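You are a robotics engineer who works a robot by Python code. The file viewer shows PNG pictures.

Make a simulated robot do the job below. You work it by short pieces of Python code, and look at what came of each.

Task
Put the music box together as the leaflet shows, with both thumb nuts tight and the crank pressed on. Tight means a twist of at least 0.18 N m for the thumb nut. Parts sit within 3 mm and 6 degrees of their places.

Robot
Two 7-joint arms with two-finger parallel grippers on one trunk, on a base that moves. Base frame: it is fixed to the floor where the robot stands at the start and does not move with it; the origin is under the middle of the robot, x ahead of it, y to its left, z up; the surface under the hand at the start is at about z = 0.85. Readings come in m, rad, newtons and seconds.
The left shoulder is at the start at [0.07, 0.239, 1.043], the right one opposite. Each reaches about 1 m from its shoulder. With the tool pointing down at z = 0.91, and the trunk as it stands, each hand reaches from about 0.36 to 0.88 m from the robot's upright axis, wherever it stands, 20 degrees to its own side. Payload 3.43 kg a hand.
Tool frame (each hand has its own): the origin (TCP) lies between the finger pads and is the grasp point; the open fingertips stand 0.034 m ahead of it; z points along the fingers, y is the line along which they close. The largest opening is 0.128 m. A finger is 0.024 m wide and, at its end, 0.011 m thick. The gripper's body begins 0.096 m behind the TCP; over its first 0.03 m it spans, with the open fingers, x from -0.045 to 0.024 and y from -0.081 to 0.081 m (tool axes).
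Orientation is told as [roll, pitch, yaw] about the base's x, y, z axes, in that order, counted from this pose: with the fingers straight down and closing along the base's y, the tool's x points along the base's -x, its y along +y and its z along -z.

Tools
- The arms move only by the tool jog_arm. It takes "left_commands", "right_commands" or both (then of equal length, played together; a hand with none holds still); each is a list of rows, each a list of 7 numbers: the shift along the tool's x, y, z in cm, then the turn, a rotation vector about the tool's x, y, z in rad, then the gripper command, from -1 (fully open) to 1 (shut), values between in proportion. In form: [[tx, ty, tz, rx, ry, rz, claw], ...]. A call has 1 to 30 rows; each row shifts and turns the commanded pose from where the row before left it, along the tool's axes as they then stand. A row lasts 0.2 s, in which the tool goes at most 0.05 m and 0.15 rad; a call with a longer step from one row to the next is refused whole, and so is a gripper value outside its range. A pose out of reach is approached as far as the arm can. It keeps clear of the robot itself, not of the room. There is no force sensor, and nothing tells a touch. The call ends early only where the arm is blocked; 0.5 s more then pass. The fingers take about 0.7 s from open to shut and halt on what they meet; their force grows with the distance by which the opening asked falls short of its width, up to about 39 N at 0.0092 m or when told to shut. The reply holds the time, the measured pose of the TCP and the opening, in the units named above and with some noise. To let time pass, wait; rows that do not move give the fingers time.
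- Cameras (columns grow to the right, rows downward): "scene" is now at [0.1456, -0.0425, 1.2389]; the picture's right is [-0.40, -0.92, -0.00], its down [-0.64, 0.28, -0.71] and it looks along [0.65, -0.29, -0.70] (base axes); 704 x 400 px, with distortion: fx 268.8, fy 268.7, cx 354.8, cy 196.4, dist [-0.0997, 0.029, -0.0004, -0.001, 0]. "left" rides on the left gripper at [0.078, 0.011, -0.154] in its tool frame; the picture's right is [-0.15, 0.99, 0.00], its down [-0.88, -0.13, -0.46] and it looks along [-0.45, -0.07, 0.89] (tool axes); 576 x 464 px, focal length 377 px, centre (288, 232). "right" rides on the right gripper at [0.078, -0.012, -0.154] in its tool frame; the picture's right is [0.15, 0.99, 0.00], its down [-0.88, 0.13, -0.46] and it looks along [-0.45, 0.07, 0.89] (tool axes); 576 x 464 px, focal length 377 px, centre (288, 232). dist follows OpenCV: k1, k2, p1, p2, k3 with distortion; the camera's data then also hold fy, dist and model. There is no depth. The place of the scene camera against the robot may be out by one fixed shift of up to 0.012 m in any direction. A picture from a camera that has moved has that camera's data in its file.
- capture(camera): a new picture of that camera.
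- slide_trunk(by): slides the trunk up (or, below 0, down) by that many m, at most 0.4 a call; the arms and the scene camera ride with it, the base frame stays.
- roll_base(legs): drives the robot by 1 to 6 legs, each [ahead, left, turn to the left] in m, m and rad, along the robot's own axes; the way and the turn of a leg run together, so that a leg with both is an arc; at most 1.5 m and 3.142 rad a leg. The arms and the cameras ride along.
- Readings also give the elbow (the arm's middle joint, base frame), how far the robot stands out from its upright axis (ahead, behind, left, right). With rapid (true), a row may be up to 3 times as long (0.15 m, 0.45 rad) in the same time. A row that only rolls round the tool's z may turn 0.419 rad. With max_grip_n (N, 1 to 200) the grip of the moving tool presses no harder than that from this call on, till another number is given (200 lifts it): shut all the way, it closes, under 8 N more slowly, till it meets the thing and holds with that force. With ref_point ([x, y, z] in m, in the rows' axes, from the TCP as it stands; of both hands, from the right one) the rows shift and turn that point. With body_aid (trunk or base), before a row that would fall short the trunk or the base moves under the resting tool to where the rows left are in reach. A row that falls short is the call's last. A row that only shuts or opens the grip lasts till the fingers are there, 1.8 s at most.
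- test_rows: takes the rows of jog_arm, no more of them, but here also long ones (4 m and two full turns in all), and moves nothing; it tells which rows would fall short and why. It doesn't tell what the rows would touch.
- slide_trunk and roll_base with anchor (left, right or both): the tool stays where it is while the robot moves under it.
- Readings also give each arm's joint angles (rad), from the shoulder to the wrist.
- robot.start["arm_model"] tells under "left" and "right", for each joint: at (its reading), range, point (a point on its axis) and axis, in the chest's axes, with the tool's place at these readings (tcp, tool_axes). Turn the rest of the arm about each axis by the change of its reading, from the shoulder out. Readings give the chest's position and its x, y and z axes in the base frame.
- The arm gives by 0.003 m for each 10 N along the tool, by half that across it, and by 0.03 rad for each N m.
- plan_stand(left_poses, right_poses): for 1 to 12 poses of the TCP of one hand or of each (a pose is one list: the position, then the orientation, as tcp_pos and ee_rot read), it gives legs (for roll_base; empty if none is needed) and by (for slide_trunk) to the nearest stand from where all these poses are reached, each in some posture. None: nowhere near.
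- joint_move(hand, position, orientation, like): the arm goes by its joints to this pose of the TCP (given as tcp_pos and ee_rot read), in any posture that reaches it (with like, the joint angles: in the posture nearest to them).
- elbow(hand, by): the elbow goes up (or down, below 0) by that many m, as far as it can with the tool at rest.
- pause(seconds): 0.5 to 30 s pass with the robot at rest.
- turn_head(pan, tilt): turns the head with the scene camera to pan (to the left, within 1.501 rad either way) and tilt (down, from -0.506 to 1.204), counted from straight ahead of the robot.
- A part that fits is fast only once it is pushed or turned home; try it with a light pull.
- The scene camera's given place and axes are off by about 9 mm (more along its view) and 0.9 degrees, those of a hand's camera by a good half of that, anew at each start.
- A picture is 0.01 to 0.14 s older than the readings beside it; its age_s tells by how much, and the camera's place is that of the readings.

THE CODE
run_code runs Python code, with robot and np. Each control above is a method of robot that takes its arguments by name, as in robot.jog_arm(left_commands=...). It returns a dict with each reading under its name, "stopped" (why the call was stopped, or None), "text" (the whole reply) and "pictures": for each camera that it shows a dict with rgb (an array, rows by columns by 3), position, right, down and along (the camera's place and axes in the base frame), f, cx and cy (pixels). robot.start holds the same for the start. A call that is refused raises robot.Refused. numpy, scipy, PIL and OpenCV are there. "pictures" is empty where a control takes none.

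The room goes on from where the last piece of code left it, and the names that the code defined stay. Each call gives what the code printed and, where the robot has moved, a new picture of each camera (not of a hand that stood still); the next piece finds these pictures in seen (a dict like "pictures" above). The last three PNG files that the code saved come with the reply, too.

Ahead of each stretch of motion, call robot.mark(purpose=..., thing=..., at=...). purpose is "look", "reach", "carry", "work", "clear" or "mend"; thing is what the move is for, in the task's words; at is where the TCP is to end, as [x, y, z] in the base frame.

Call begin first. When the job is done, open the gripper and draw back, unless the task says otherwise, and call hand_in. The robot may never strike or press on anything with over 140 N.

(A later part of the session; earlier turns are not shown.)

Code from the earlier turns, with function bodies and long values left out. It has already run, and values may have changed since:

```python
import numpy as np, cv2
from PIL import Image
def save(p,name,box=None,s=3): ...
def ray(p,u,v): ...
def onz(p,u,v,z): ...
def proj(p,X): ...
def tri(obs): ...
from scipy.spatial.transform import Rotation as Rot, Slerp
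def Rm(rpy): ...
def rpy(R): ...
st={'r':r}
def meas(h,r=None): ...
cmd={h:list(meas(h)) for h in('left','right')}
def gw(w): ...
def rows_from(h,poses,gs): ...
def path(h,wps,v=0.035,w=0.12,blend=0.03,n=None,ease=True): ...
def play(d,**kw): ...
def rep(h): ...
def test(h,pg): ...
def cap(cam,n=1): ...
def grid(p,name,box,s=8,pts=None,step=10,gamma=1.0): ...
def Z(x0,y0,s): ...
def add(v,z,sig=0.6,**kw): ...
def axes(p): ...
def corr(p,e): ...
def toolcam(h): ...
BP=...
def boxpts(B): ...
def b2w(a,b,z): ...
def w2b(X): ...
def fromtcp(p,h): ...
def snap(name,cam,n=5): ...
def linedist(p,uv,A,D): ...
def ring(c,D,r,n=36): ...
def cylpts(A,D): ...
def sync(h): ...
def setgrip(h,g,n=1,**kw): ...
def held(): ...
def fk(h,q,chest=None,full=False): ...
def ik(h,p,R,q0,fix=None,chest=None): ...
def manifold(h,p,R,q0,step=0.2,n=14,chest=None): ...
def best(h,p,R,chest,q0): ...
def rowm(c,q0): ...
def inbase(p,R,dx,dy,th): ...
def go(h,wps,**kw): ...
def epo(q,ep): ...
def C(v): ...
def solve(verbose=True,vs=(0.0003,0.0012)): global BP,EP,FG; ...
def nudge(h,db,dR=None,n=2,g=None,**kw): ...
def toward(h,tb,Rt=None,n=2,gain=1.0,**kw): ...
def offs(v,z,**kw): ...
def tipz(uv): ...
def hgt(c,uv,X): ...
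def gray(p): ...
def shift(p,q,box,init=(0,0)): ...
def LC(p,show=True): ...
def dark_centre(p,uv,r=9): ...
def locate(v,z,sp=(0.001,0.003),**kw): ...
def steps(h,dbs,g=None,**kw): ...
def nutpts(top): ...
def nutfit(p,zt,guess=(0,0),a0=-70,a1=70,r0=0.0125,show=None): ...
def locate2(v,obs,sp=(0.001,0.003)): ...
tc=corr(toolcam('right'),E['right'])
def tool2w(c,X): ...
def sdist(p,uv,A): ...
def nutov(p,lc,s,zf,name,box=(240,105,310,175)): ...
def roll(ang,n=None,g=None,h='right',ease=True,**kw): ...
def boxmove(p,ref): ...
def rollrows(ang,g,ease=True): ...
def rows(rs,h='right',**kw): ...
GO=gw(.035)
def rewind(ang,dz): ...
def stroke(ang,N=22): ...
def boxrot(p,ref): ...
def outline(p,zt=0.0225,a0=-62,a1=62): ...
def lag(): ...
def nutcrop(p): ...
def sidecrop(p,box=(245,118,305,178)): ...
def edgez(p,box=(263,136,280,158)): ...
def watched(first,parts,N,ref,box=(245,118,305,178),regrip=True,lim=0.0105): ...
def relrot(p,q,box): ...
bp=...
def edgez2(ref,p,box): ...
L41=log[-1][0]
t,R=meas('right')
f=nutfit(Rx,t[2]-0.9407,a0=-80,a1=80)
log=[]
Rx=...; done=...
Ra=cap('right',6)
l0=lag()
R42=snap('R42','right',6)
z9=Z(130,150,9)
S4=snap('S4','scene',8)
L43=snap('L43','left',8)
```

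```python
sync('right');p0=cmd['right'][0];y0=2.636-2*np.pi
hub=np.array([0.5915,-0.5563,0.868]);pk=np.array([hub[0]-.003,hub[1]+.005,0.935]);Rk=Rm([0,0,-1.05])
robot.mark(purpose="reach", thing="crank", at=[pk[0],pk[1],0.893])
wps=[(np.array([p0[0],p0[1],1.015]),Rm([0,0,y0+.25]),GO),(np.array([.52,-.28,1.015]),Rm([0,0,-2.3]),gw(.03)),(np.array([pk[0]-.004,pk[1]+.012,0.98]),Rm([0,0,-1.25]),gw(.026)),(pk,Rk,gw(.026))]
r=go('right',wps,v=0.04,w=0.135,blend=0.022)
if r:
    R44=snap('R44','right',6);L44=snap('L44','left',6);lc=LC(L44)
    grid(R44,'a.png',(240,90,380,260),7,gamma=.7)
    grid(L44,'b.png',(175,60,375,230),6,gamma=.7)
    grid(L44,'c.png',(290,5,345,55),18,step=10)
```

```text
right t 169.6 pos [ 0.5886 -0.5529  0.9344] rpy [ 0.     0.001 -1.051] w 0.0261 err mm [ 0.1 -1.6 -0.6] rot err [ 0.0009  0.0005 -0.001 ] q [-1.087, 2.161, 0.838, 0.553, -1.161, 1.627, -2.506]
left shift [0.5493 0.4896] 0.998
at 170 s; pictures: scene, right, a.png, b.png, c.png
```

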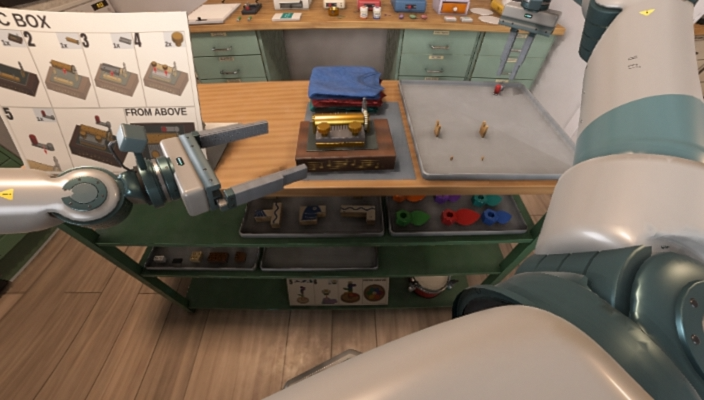

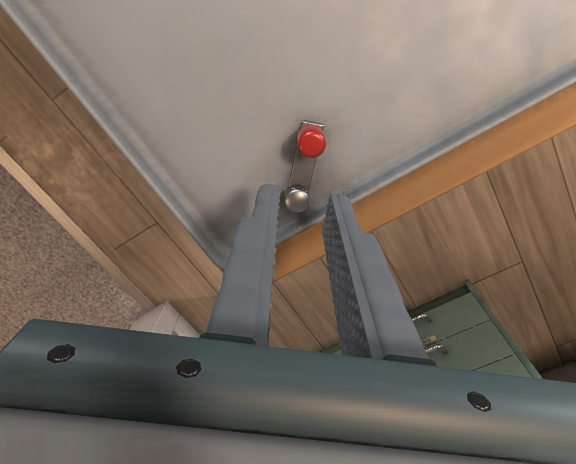

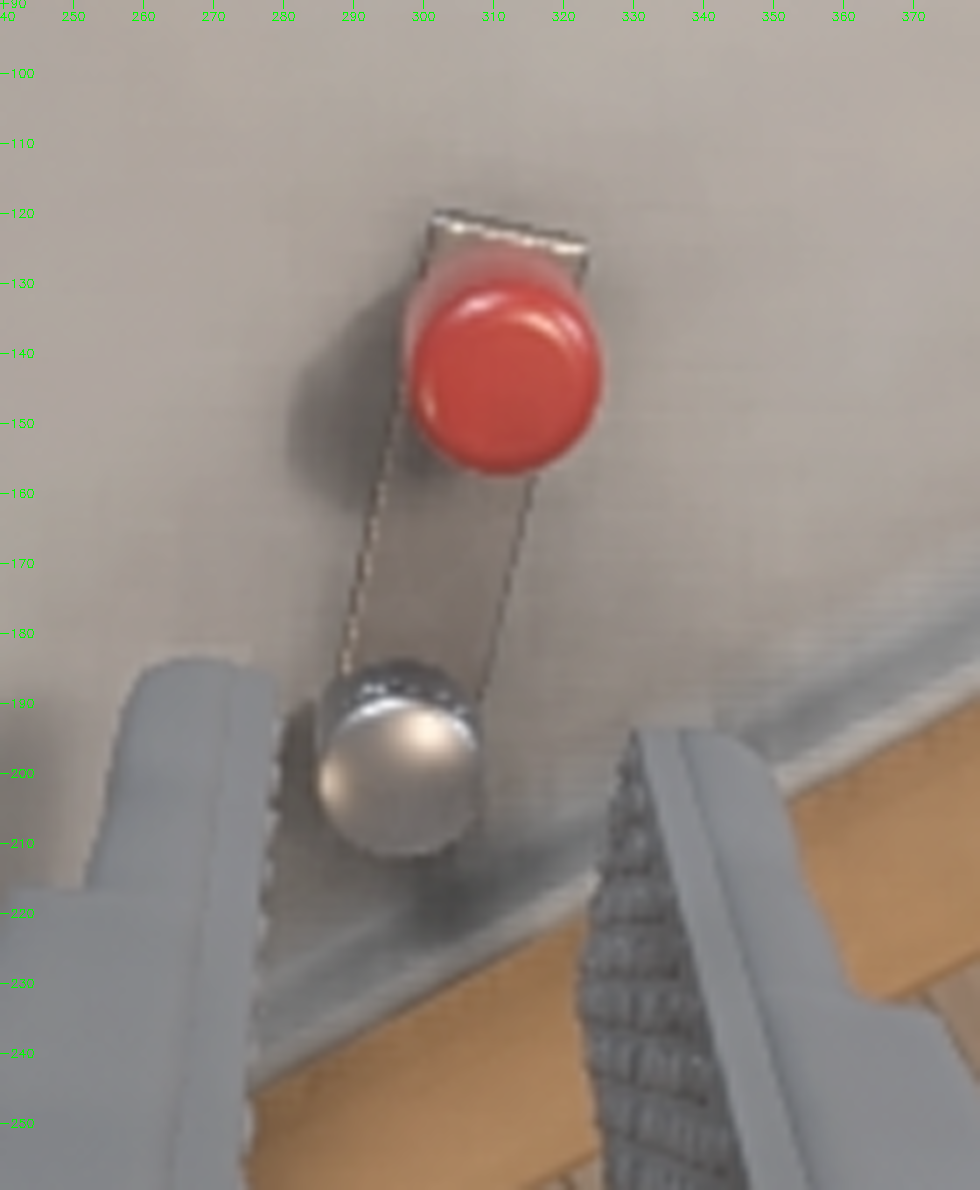

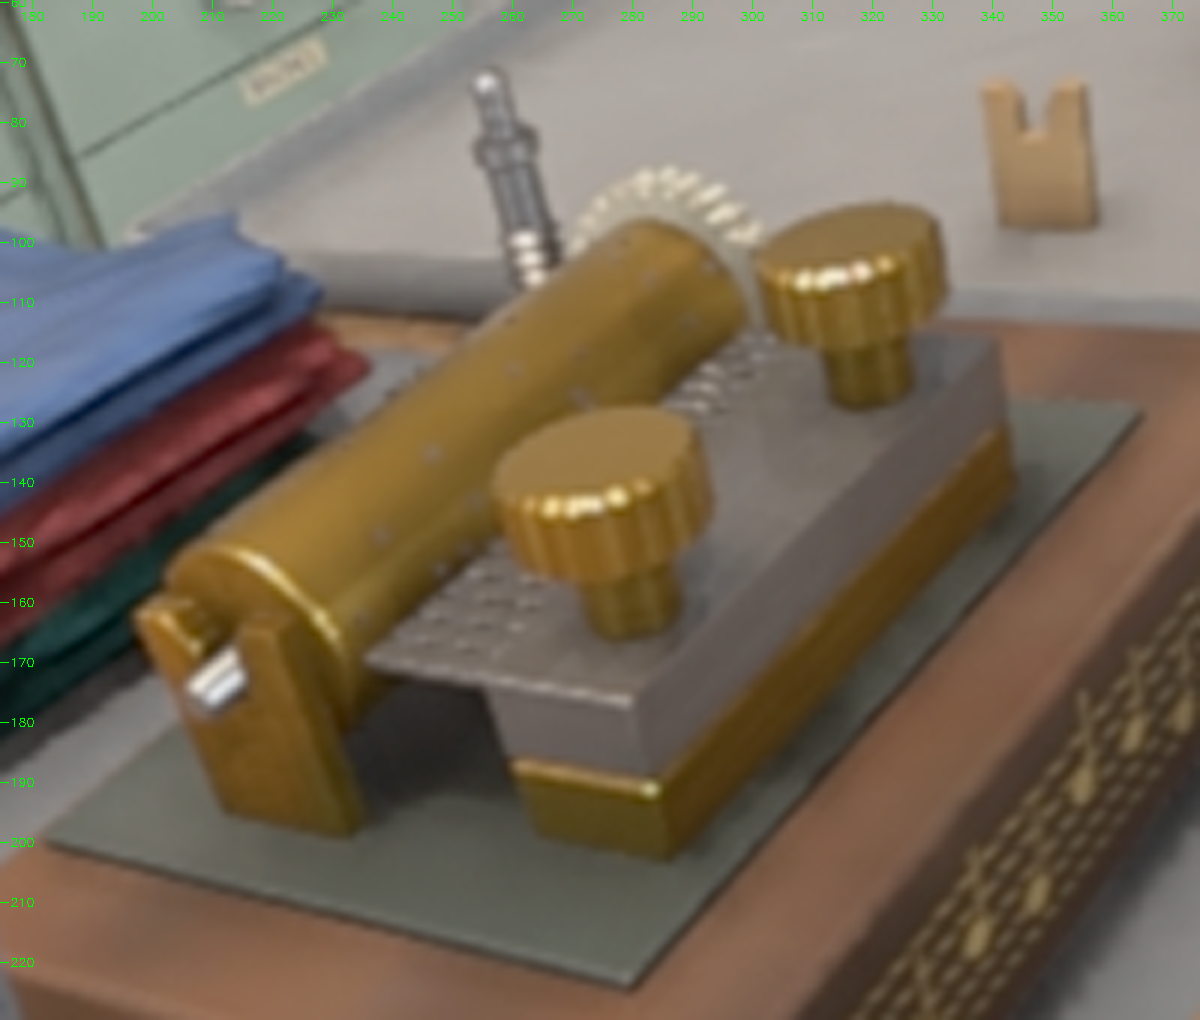

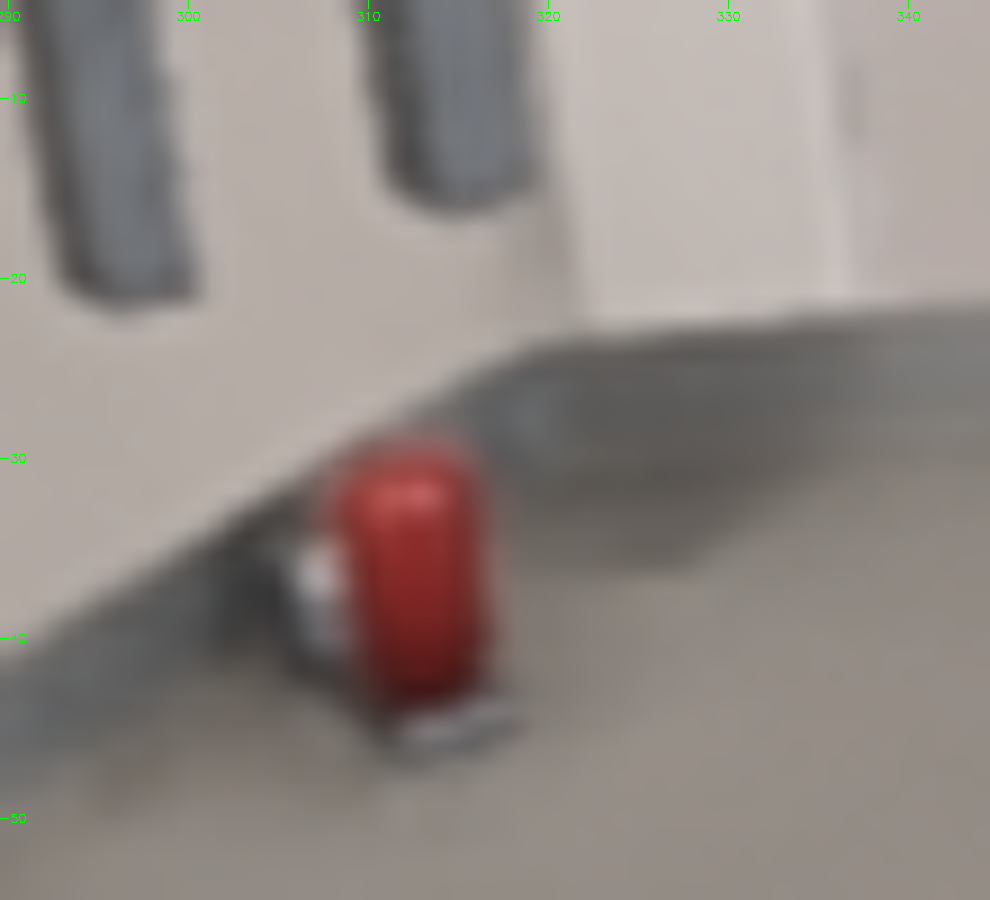

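```python
z7=Z(240,90,7);c=C('R44');t,R=meas('right');z9=Z(130,150,9)
T_=lambda X:(R.T@(X-t)*1000).round(1)
X,e=tri([(c,*z7(507,381)),(C('R1'),*z9(594,765)),(lc,*Z(290,5,18)(405,465))]);print('knob top',X,T_(X),e)
X,e=tri([(c,*z7(400,779)),(C('R1'),*z9(385,797)),(C('S2'),*Z(335,90,8)(874,100))]);print('hub top',X,T_(X),e)
for n_,a,b in(('armA',(433,216),(660,634)),('armB',(588,248),(704,714))):
    X,e=tri([(c,*z7(*a)),(C('R1'),*z9(*b))]);print(n_,X,T_(X),e)
for n_,xy,zz_ in(('armA',(431,216),.859),('armB',(590,248),.859),('armC',(343,668),.859),('armD',(484,690),.859),('hubL',(318,779),.868),('hubR',(482,779),.868),('hubbase near',(402,660),.859),('knobL',(411,378),.880),('knobR',(604,378),.880),
   ('rim top inner1',(260,1058),.870),('rim top inner2',(590,878),.870),('rim top inner3',(980,662),.870),('foot1',(275,985),.856),('foot2',(600,812),.856),('foot3',(980,600),.856)):
    X=onz(c,*z7(*xy),zz_);print(n_,T_(X),w2b(X))
# rim height from two views
for zr in(.864,.868,.872,.876):
    print(zr,w2b(onz(c,*z7(590,888),zr))[0].round(4),w2b(onz(C('R1'),*z9(500,985),zr))[0].round(4),w2b(onz(lc,*Z(290,5,18)(150,565),zr))[0].round(4))
```

```text
knob top [ 0.5738 -0.5246  0.8836] [31.9  1.2 50.9] [array([0.4, 0.8]), array([0.2, 0.6]), array([0.6, 0.1])]
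hub top [ 0.593  -0.559   0.8663] [-7.5  0.7 68.1] [array([ 2.6, -2.4]), array([-1.2,  0.5]), array([0.4, 0.1])]
armA [ 0.564  -0.5213  0.8593] [39.6 -5.6 75.1] [array([ 0., -0.]), array([-0., -0.])]
armB [ 0.5766 -0.5149  0.8578] [38.8  8.4 76.7] [array([ 0.3, -0.3]), array([-0.2, -0.1])]
armA [39.5 -5.8 75.4] [ 0.2584 -0.4623  0.859 ]
armB [38.9  8.3 75.4] [ 0.2682 -0.4523  0.859 ]
armC [-2.2 -7.1 75.4] [ 0.2883 -0.4913  0.859 ]
armD [-2.3  6.3 75.4] [ 0.2974 -0.4816  0.859 ]
hubL [-9.9 -8.2 66.4] [ 0.2933 -0.4973  0.868 ]
hubR [-7.6  6.6 66.4] [ 0.3015 -0.4848  0.868 ]
hubbase near [-0.6 -1.8 75.4] [ 0.2907 -0.4863  0.859 ]
knobL [30.5 -6.4 54.4] [ 0.2646 -0.4689  0.88  ]
knobR [32.9  8.9 54.4] [ 0.2731 -0.4559  0.88  ]
rim top inner1 [-38.3  -9.5  64.4] [ 0.3133 -0.5174  0.87  ]
rim top inner2 [-15.   17.9  64.4] [ 0.3146 -0.4814  0.87  ]
rim top inner3 [10.9 48.  64.4] [ 0.3157 -0.4418  0.87  ]
foot1 [-37.4  -8.6  78.4] [ 0.3133 -0.5161  0.856 ]
foot2 [-14.   19.9  78.4] [ 0.3152 -0.4794  0.856 ]
foot3 [12.3 50.6 78.4] [ 0.3164 -0.4389  0.856 ]
0.864 0.3181 0.3201 0.337
0.868 0.3163 0.3174 0.3263
0.872 0.3146 0.3147 0.3156
0.876 0.3128 0.3119 0.3048
at 170 s; pictures: none, as the robot has not moved
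```

```python
da=0.04;ax=np.array([np.cos(da),np.sin(da),0]);ay=np.array([-np.sin(da),np.cos(da),0])
tl=np.array([-.0086,-.0008,0])+ax*.0095-ay*.0014
d=R@tl;d[2]=0.909-t[2]
Q=cmd['right'][1]@Rot.from_rotvec([0,0,da]).as_matrix()
r=go('right',[(cmd['right'][0]+d,Q,gw(.022))],v=0.012)
R45=snap('R45','right',6);t,R=meas('right');c=C('R45')
def fingerpts(w,z):
    return np.array([[x,s*(w/2+k),z] for s in(1,-1) for x in np.linspace(-.012,.012,9) for k in(0,.011)])
grid(R45,'a.png',(250,120,370,270),8,gamma=.7,pts=proj(tc,fingerpts(.022,t[2]-.858)))
print(test('right',path('right',[(cmd['right'][0]-[0,0,.02],None,None)])))
```

```text
right t 170.9 pos [ 0.5885 -0.5528  0.9089] rpy [-0.001  0.002 -1.09 ] w 0.0224 err mm [ 2.  -1.4 -0.7] rot err [0.0013 0.0018 0.    ] q [-1.1, 2.131, 0.824, 0.616, -1.155, 1.581, -2.442]
every row is in reach
at 171 s; pictures: scene, right, a.png
```

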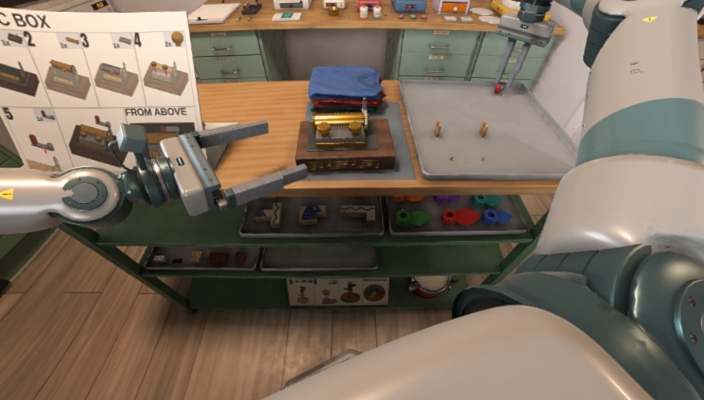

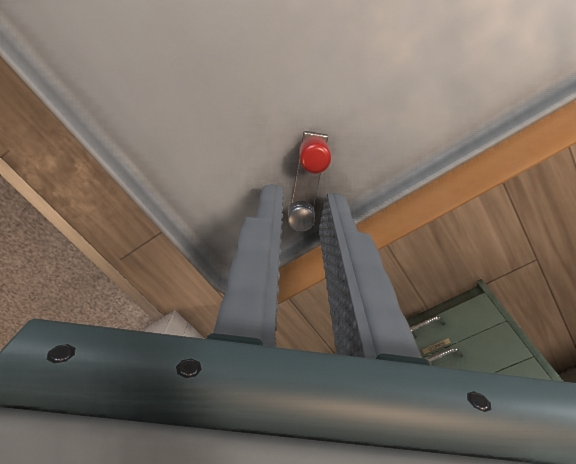

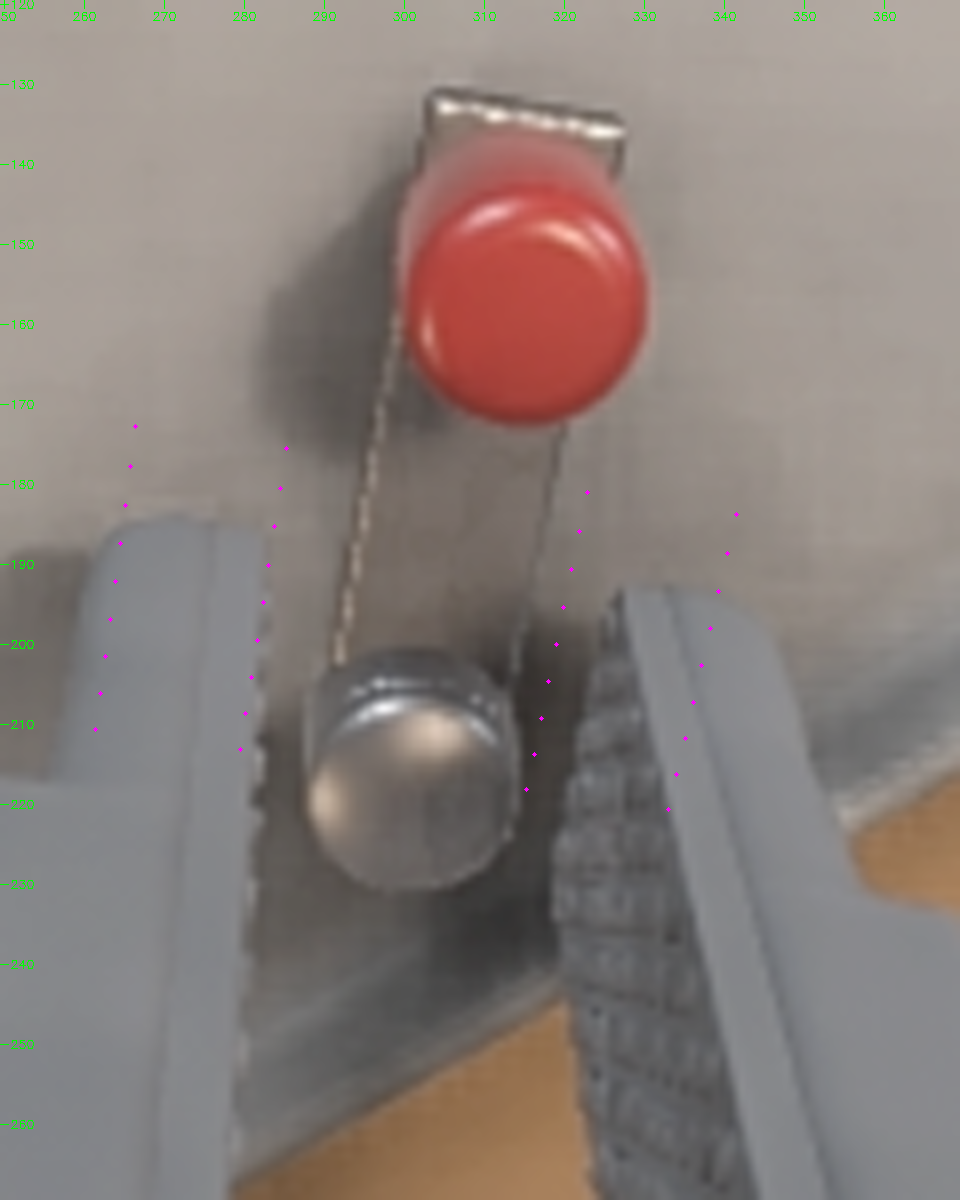

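```python
z8=Z(250,120,8);T_=lambda X:(R.T@(X-t)*1000).round(1)
X,e=tri([(c,*z8(412,795)),(C('R44'),*z7(400,779)),(C('R1'),*z9(385,797))]);print('hub top',X,T_(X),e)
for n_,xy,zz_ in(('hub',(412,795),.867),('hubL',(308,795),.867),('hubR',(519,795),.867),('armA',(431,95),.859),('armB',(626,122),.859),('armC',(334,662),.859),('armD',(515,680),.859),('knob',(526,315),.883),
   ('rim',(300,1118),.872),('rim',(540,985),.872),('rim',(900,783),.872),('foot',(300,1000),.856),('foot',(900,690),.856)):
    X=T_(onz(c,*z8(*xy),zz_));print(n_,X,'n',round(float(X[:2]@[-.732,.681]),1))
print('finger corner n',np.array([-12,11.2+11])@[-.732,.681])
```

```text
hub top [ 0.5933 -0.56    0.866 ] [-8.7  1.  42.9] [array([-0.7, -2.4]), array([ 2. , -1.2]), array([-1.9,  0.5])]
hub [-9.7  1.6 41.9] n 8.2
hubL [-10.8  -5.9  41.9] n 3.9
hubR [-8.5  9.3 41.9] n 12.6
armA [38.5 -5.  50. ] n -31.6
armB [38.8  8.4 50. ] n -22.7
armC [-3.5 -5.1 49.9] n -0.9
armD [-2.9  8.4 49.9] n 7.8
knob [31.1  1.5 26. ] n -21.7
rim [-35.   -2.8  36.8] n 23.7
rim [-21.1  12.8  36.8] n 24.2
rim [-1.2 35.  36.9] n 24.7
foot [-33.8  -3.1  52.8] n 22.6
foot [-0.5 37.6 52.9] n 26.0
finger corner n 23.9022
at 171 s; pictures: none, as the robot has not moved
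```

```python
r=rows([[.08,-.11,.1,0,0,0,gw(.022)],[0,0,.4,0,0,0,gw(.022)],[0,0,.5,0,0,0,gw(.022)],[0,0,.45,0,0,0,gw(.022)],[0,0,.27,0,0,0,gw(.022)]])
R46=snap('R46','right',6);L46=snap('L46','left',6);t,R=meas('right');c=C('R46')
grid(R46,'a.png',(250,120,370,270),8,gamma=.7)
grid(L46,'c.png',(285,5,340,55),18,step=10)
```

```text
right t 172.3 pos [ 0.5854 -0.5518  0.8925] rpy [-0.003  0.002 -1.09 ] w 0.0224 err mm [ 0.3 -0.6  0.1] rot err [0.0004 0.0036 0.    ] q [-1.087, 2.114, 0.744, 0.681, -1.105, 1.517, -2.417]
at 172 s; pictures: scene, right, a.png, c.png
```

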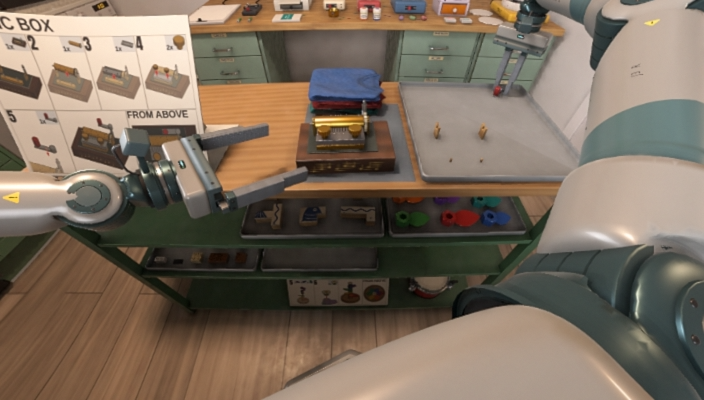

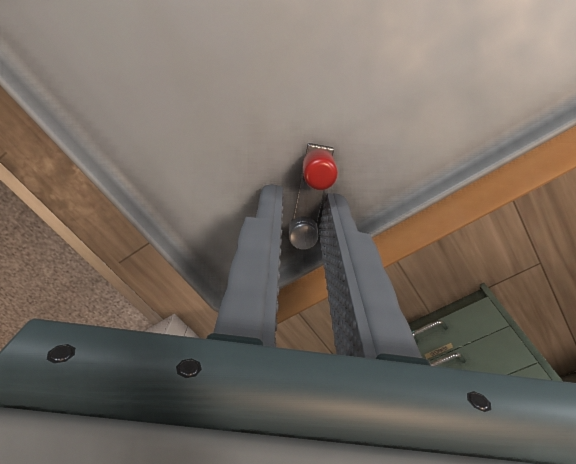

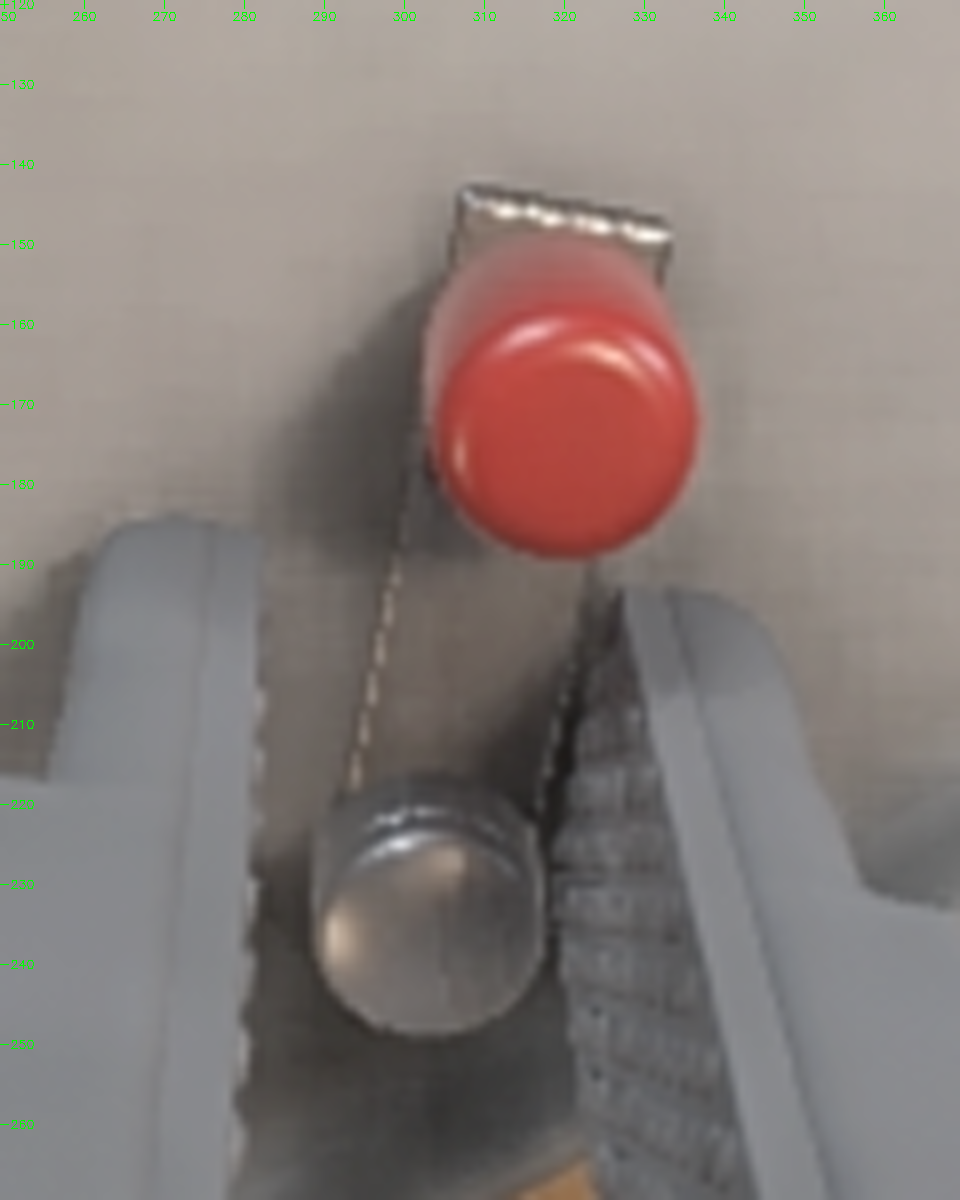

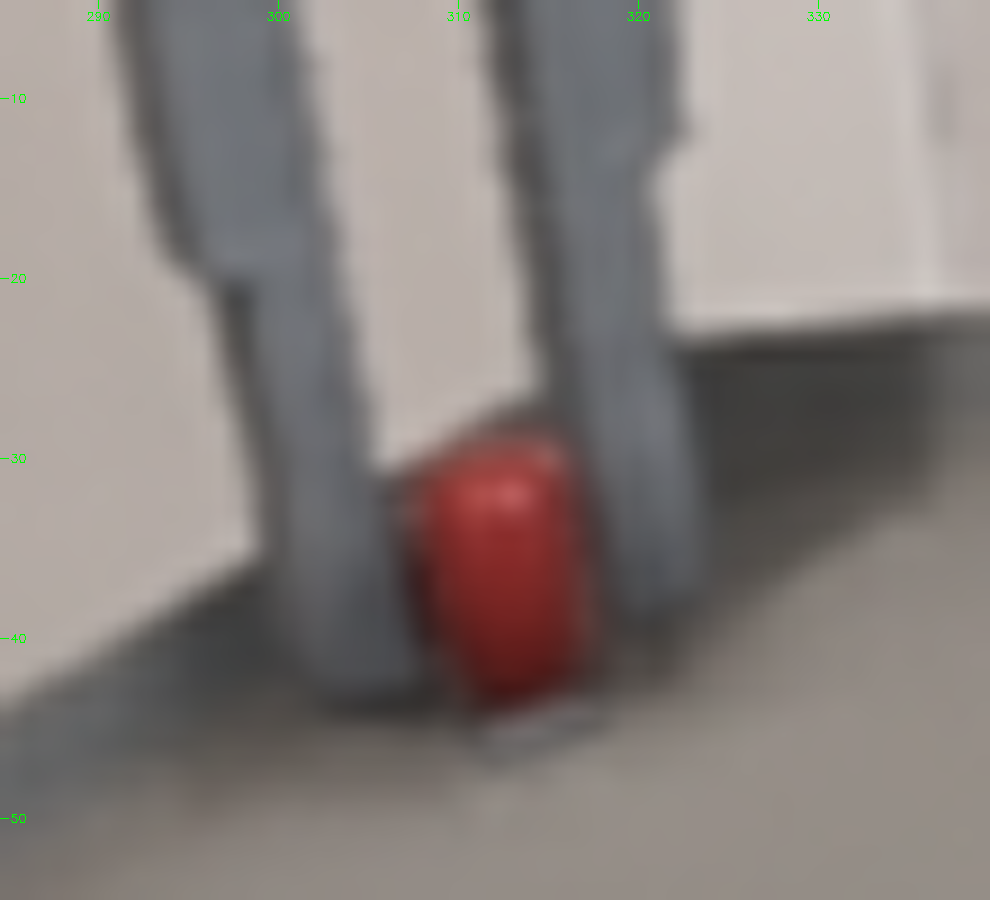

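```python
T_=lambda X:(R.T@(X-t)*1000).round(1)
for n_,xy,zz_ in(('hub',(430,932),.867),('hubbase near',(432,772),.859),('armA',(463,188),.859),('armB',(674,224),.859),('armC',(351,790),.859),('knob',(567,440),.883)):
    print(n_,T_(onz(c,*z8(*xy),zz_)))
X,e=tri([(c,*z8(463,188)),(C('R1'),*z9(660,634))]);print(X,T_(X),e)
X,e=tri([(c,*z8(567,440)),(C('R1'),*z9(594,765))]);print(X,T_(X),e)
```

```text
hub [-12.2   2.8  25.5]
hubbase near [-3.9  1.8 33.5]
armA [36.5 -3.1 33.6]
armB [36.3 10.5 33.5]
armC [-6.1 -3.6 33.5]
knob [28.8  3.3  9.5]
[ 0.5664 -0.5219  0.8546] [35.2 -2.9 38. ] [array([-0.3,  0.4]), array([0.2, 0. ])]
[ 0.5766 -0.5261  0.877 ] [26.8  4.1 15.6] [array([-0. ,  0.1]), array([ 0., -0.])]
at 172 s; pictures: none, as the robot has not moved
```

```python
r=rows([[-.24,.03,0,0,0,0,gw(.018)]])
Rx=snap('R47','right',4);t,R=meas('right');c=C('R47')
grid(Rx,'a.png',(250,120,370,270),8,gamma=.7,pts=proj(tc,np.array([[x,y,.0255] for x in(-.012,-.0095) for y in(-.006,-.003,0,.003,.006)])))
```

```text
right t 173.2 pos [ 0.5871 -0.5553  0.893 ] rpy [ 0.004 -0.002 -1.089] w 0.0184 err mm [ 0.6 -2.1  0.6] rot err [ 0.0001 -0.0045  0.001 ] q [-1.094, 2.115, 0.745, 0.668, -1.101, 1.511, -2.428]
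at 173 s; pictures: scene, right, a.png
```

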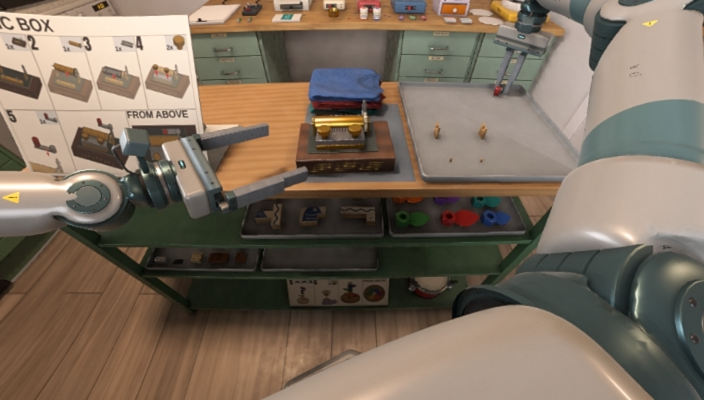

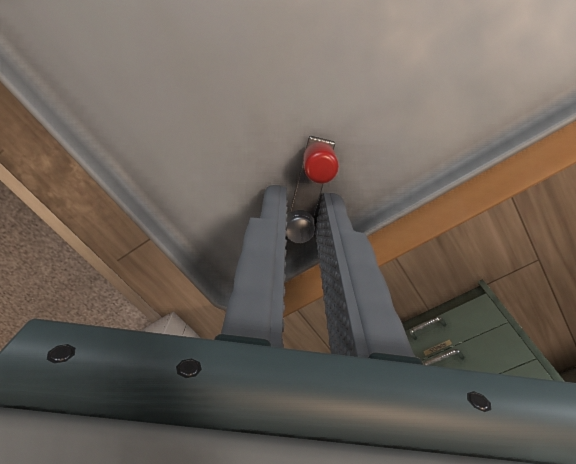

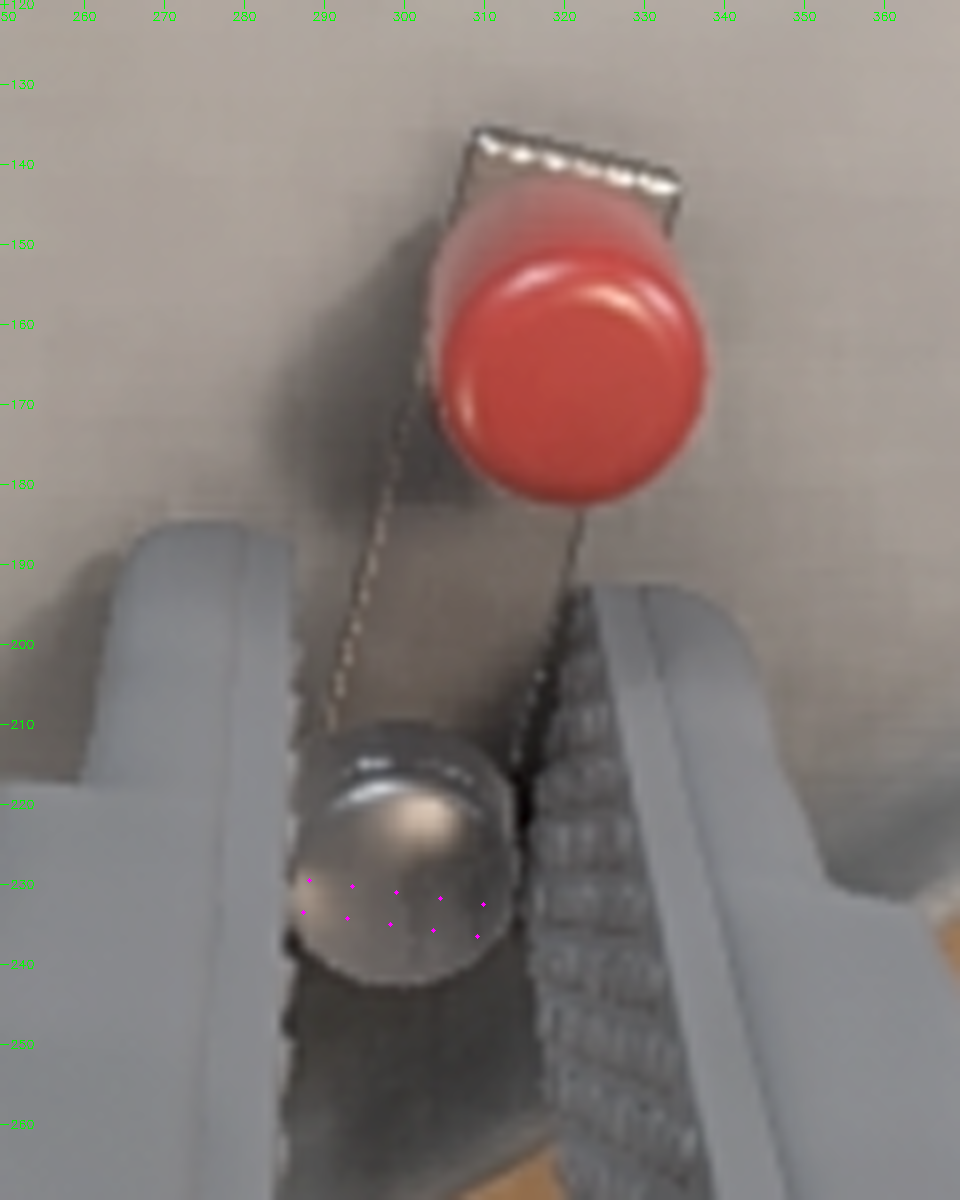

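```python
r=setgrip('right',1.0,max_grip_n=36)
R48=snap('R48','right',6);t,R=meas('right')
grid(R48,'a.png',(250,120,370,270),8,gamma=.7)
```

```text
right t 173.8 pos [ 0.5872 -0.555   0.8931] rpy [ 0.002  0.    -1.089] w 0.0146 err mm [ 0.7 -1.8  0.7] rot err [ 0.0009 -0.0018  0.001 ] q [-1.094, 2.115, 0.747, 0.665, -1.1, 1.513, -2.429]
at 174 s; pictures: scene, right, a.png
```

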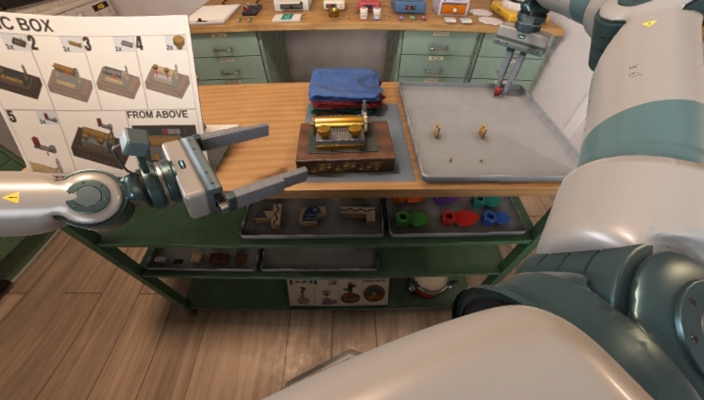

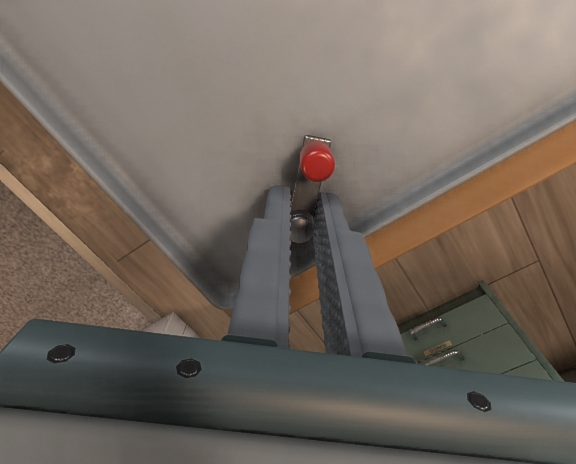

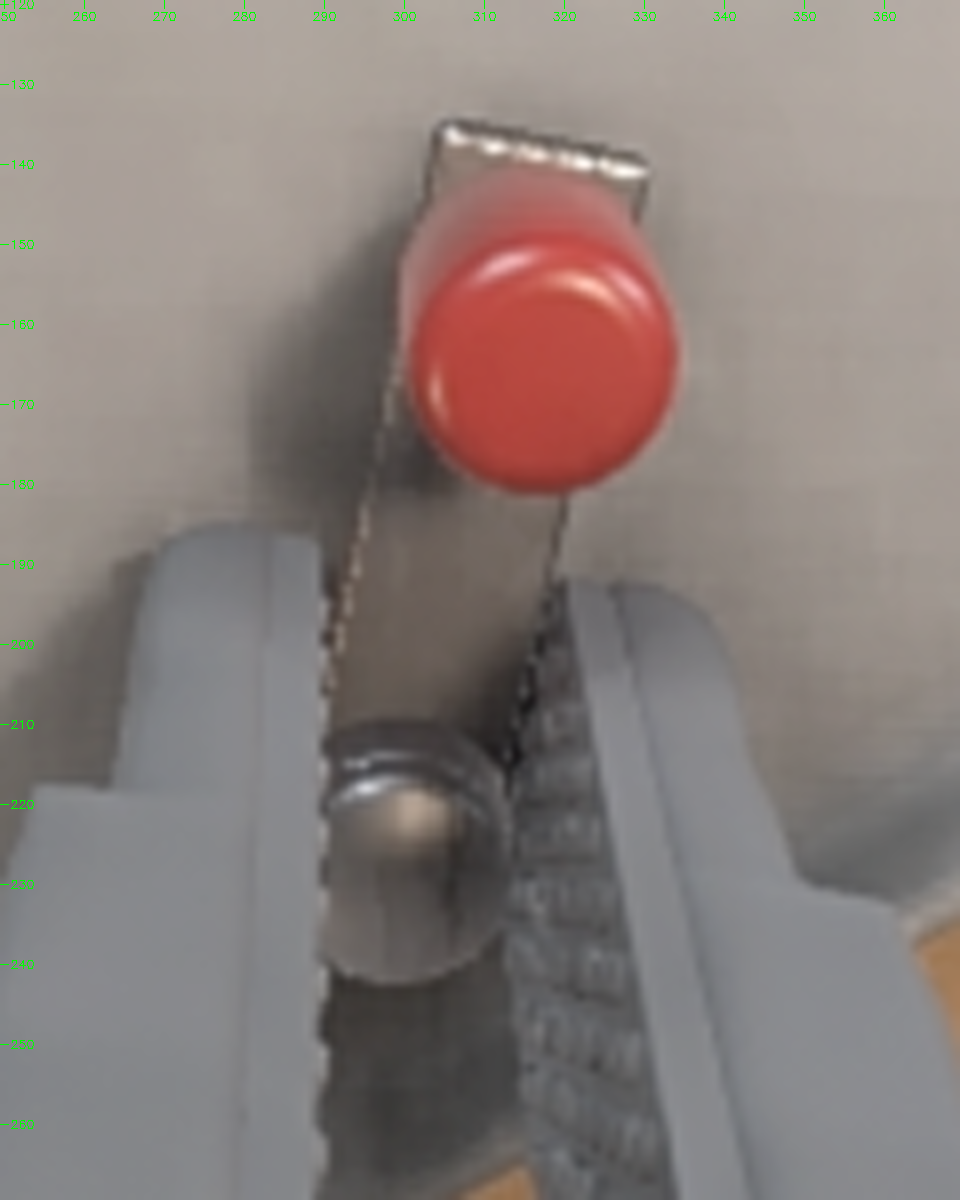

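```python
for n_,xy,zz_ in(('hub',(398,874),.0265),('hub far',(394,983),.0265),('hubbase near',(402,718),.0345),('armA',(441,123),.0345),('armB',(650,158),.0345),('armC',(328,690),.0345),('armD',(508,765),.0345),('knob',(544,376),.0105)):
    print(n_,(onz(tc,*z8(*xy),zz_)*1000).round(1))
inH=np.array([-.0084,0,0.037]);cy=0.03
Rk=Rm([0,0,BP['yaw']-np.pi/2+cy])
hov=b2w(BP['sha'],BP['shb'],0.961)-Rk@inH
sync('right');p0=cmd['right'][0]
wps=[(np.array([p0[0],p0[1],0.93]),None,None),(np.array([p0[0]-.005,p0[1]+.04,1.0]),Rm([0,0,-1.2]),None),(np.array([hov[0]-.004,hov[1]-.02,1.028]),Rk,None),(hov,Rk,None)]
robot.mark(purpose="carry", thing="crank", at=hov.tolist())
r=go('right',wps,v=0.035,blend=0.018)
if r:
    R49=snap('R49','right',6);L49=snap('L49','left',6);lc=LC(L49)
    grid(R49,'a.png',(130,20,400,300),4,pts=proj(C('R49'),np.array(list(bp.values()))),gamma=.7,step=20)
    grid(L49,'b.png',(200,25,300,115),11,gamma=.7,pts=proj(lc,np.array([b2w(BP['sha'],BP['shb'],z_) for z_ in np.arange(.9535,.98,.003)])))
    grid(R49,'c.png',(250,120,370,270),8,gamma=.7)
```

```text
hub [-8.6  0.  26.5]
hub far [-17.    1.1  26.5]
hubbase near [-0.6 -0.9 34.5]
armA [40.1 -5.1 34.5]
armB [40.   8.3 34.5]
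armC [ 0.7 -6.3 34.5]
armD [-3.   7.  34.5]
knob [32.   1.4 10.5]
right t 178.9 pos [ 0.517  -0.0679  0.9995] rpy [ 0.002  0.003 -1.852] w 0.0146 err mm [ 0.1 -0.4  1.5] rot err [ 0.0023 -0.0028  0.0017] q [-0.712, 2.419, 0.848, 1.808, -0.993, 1.375, -0.396]
left shift [ 0.7111 -0.1941] 0.997
at 179 s; pictures: scene, right, a.png, b.png, c.png
```

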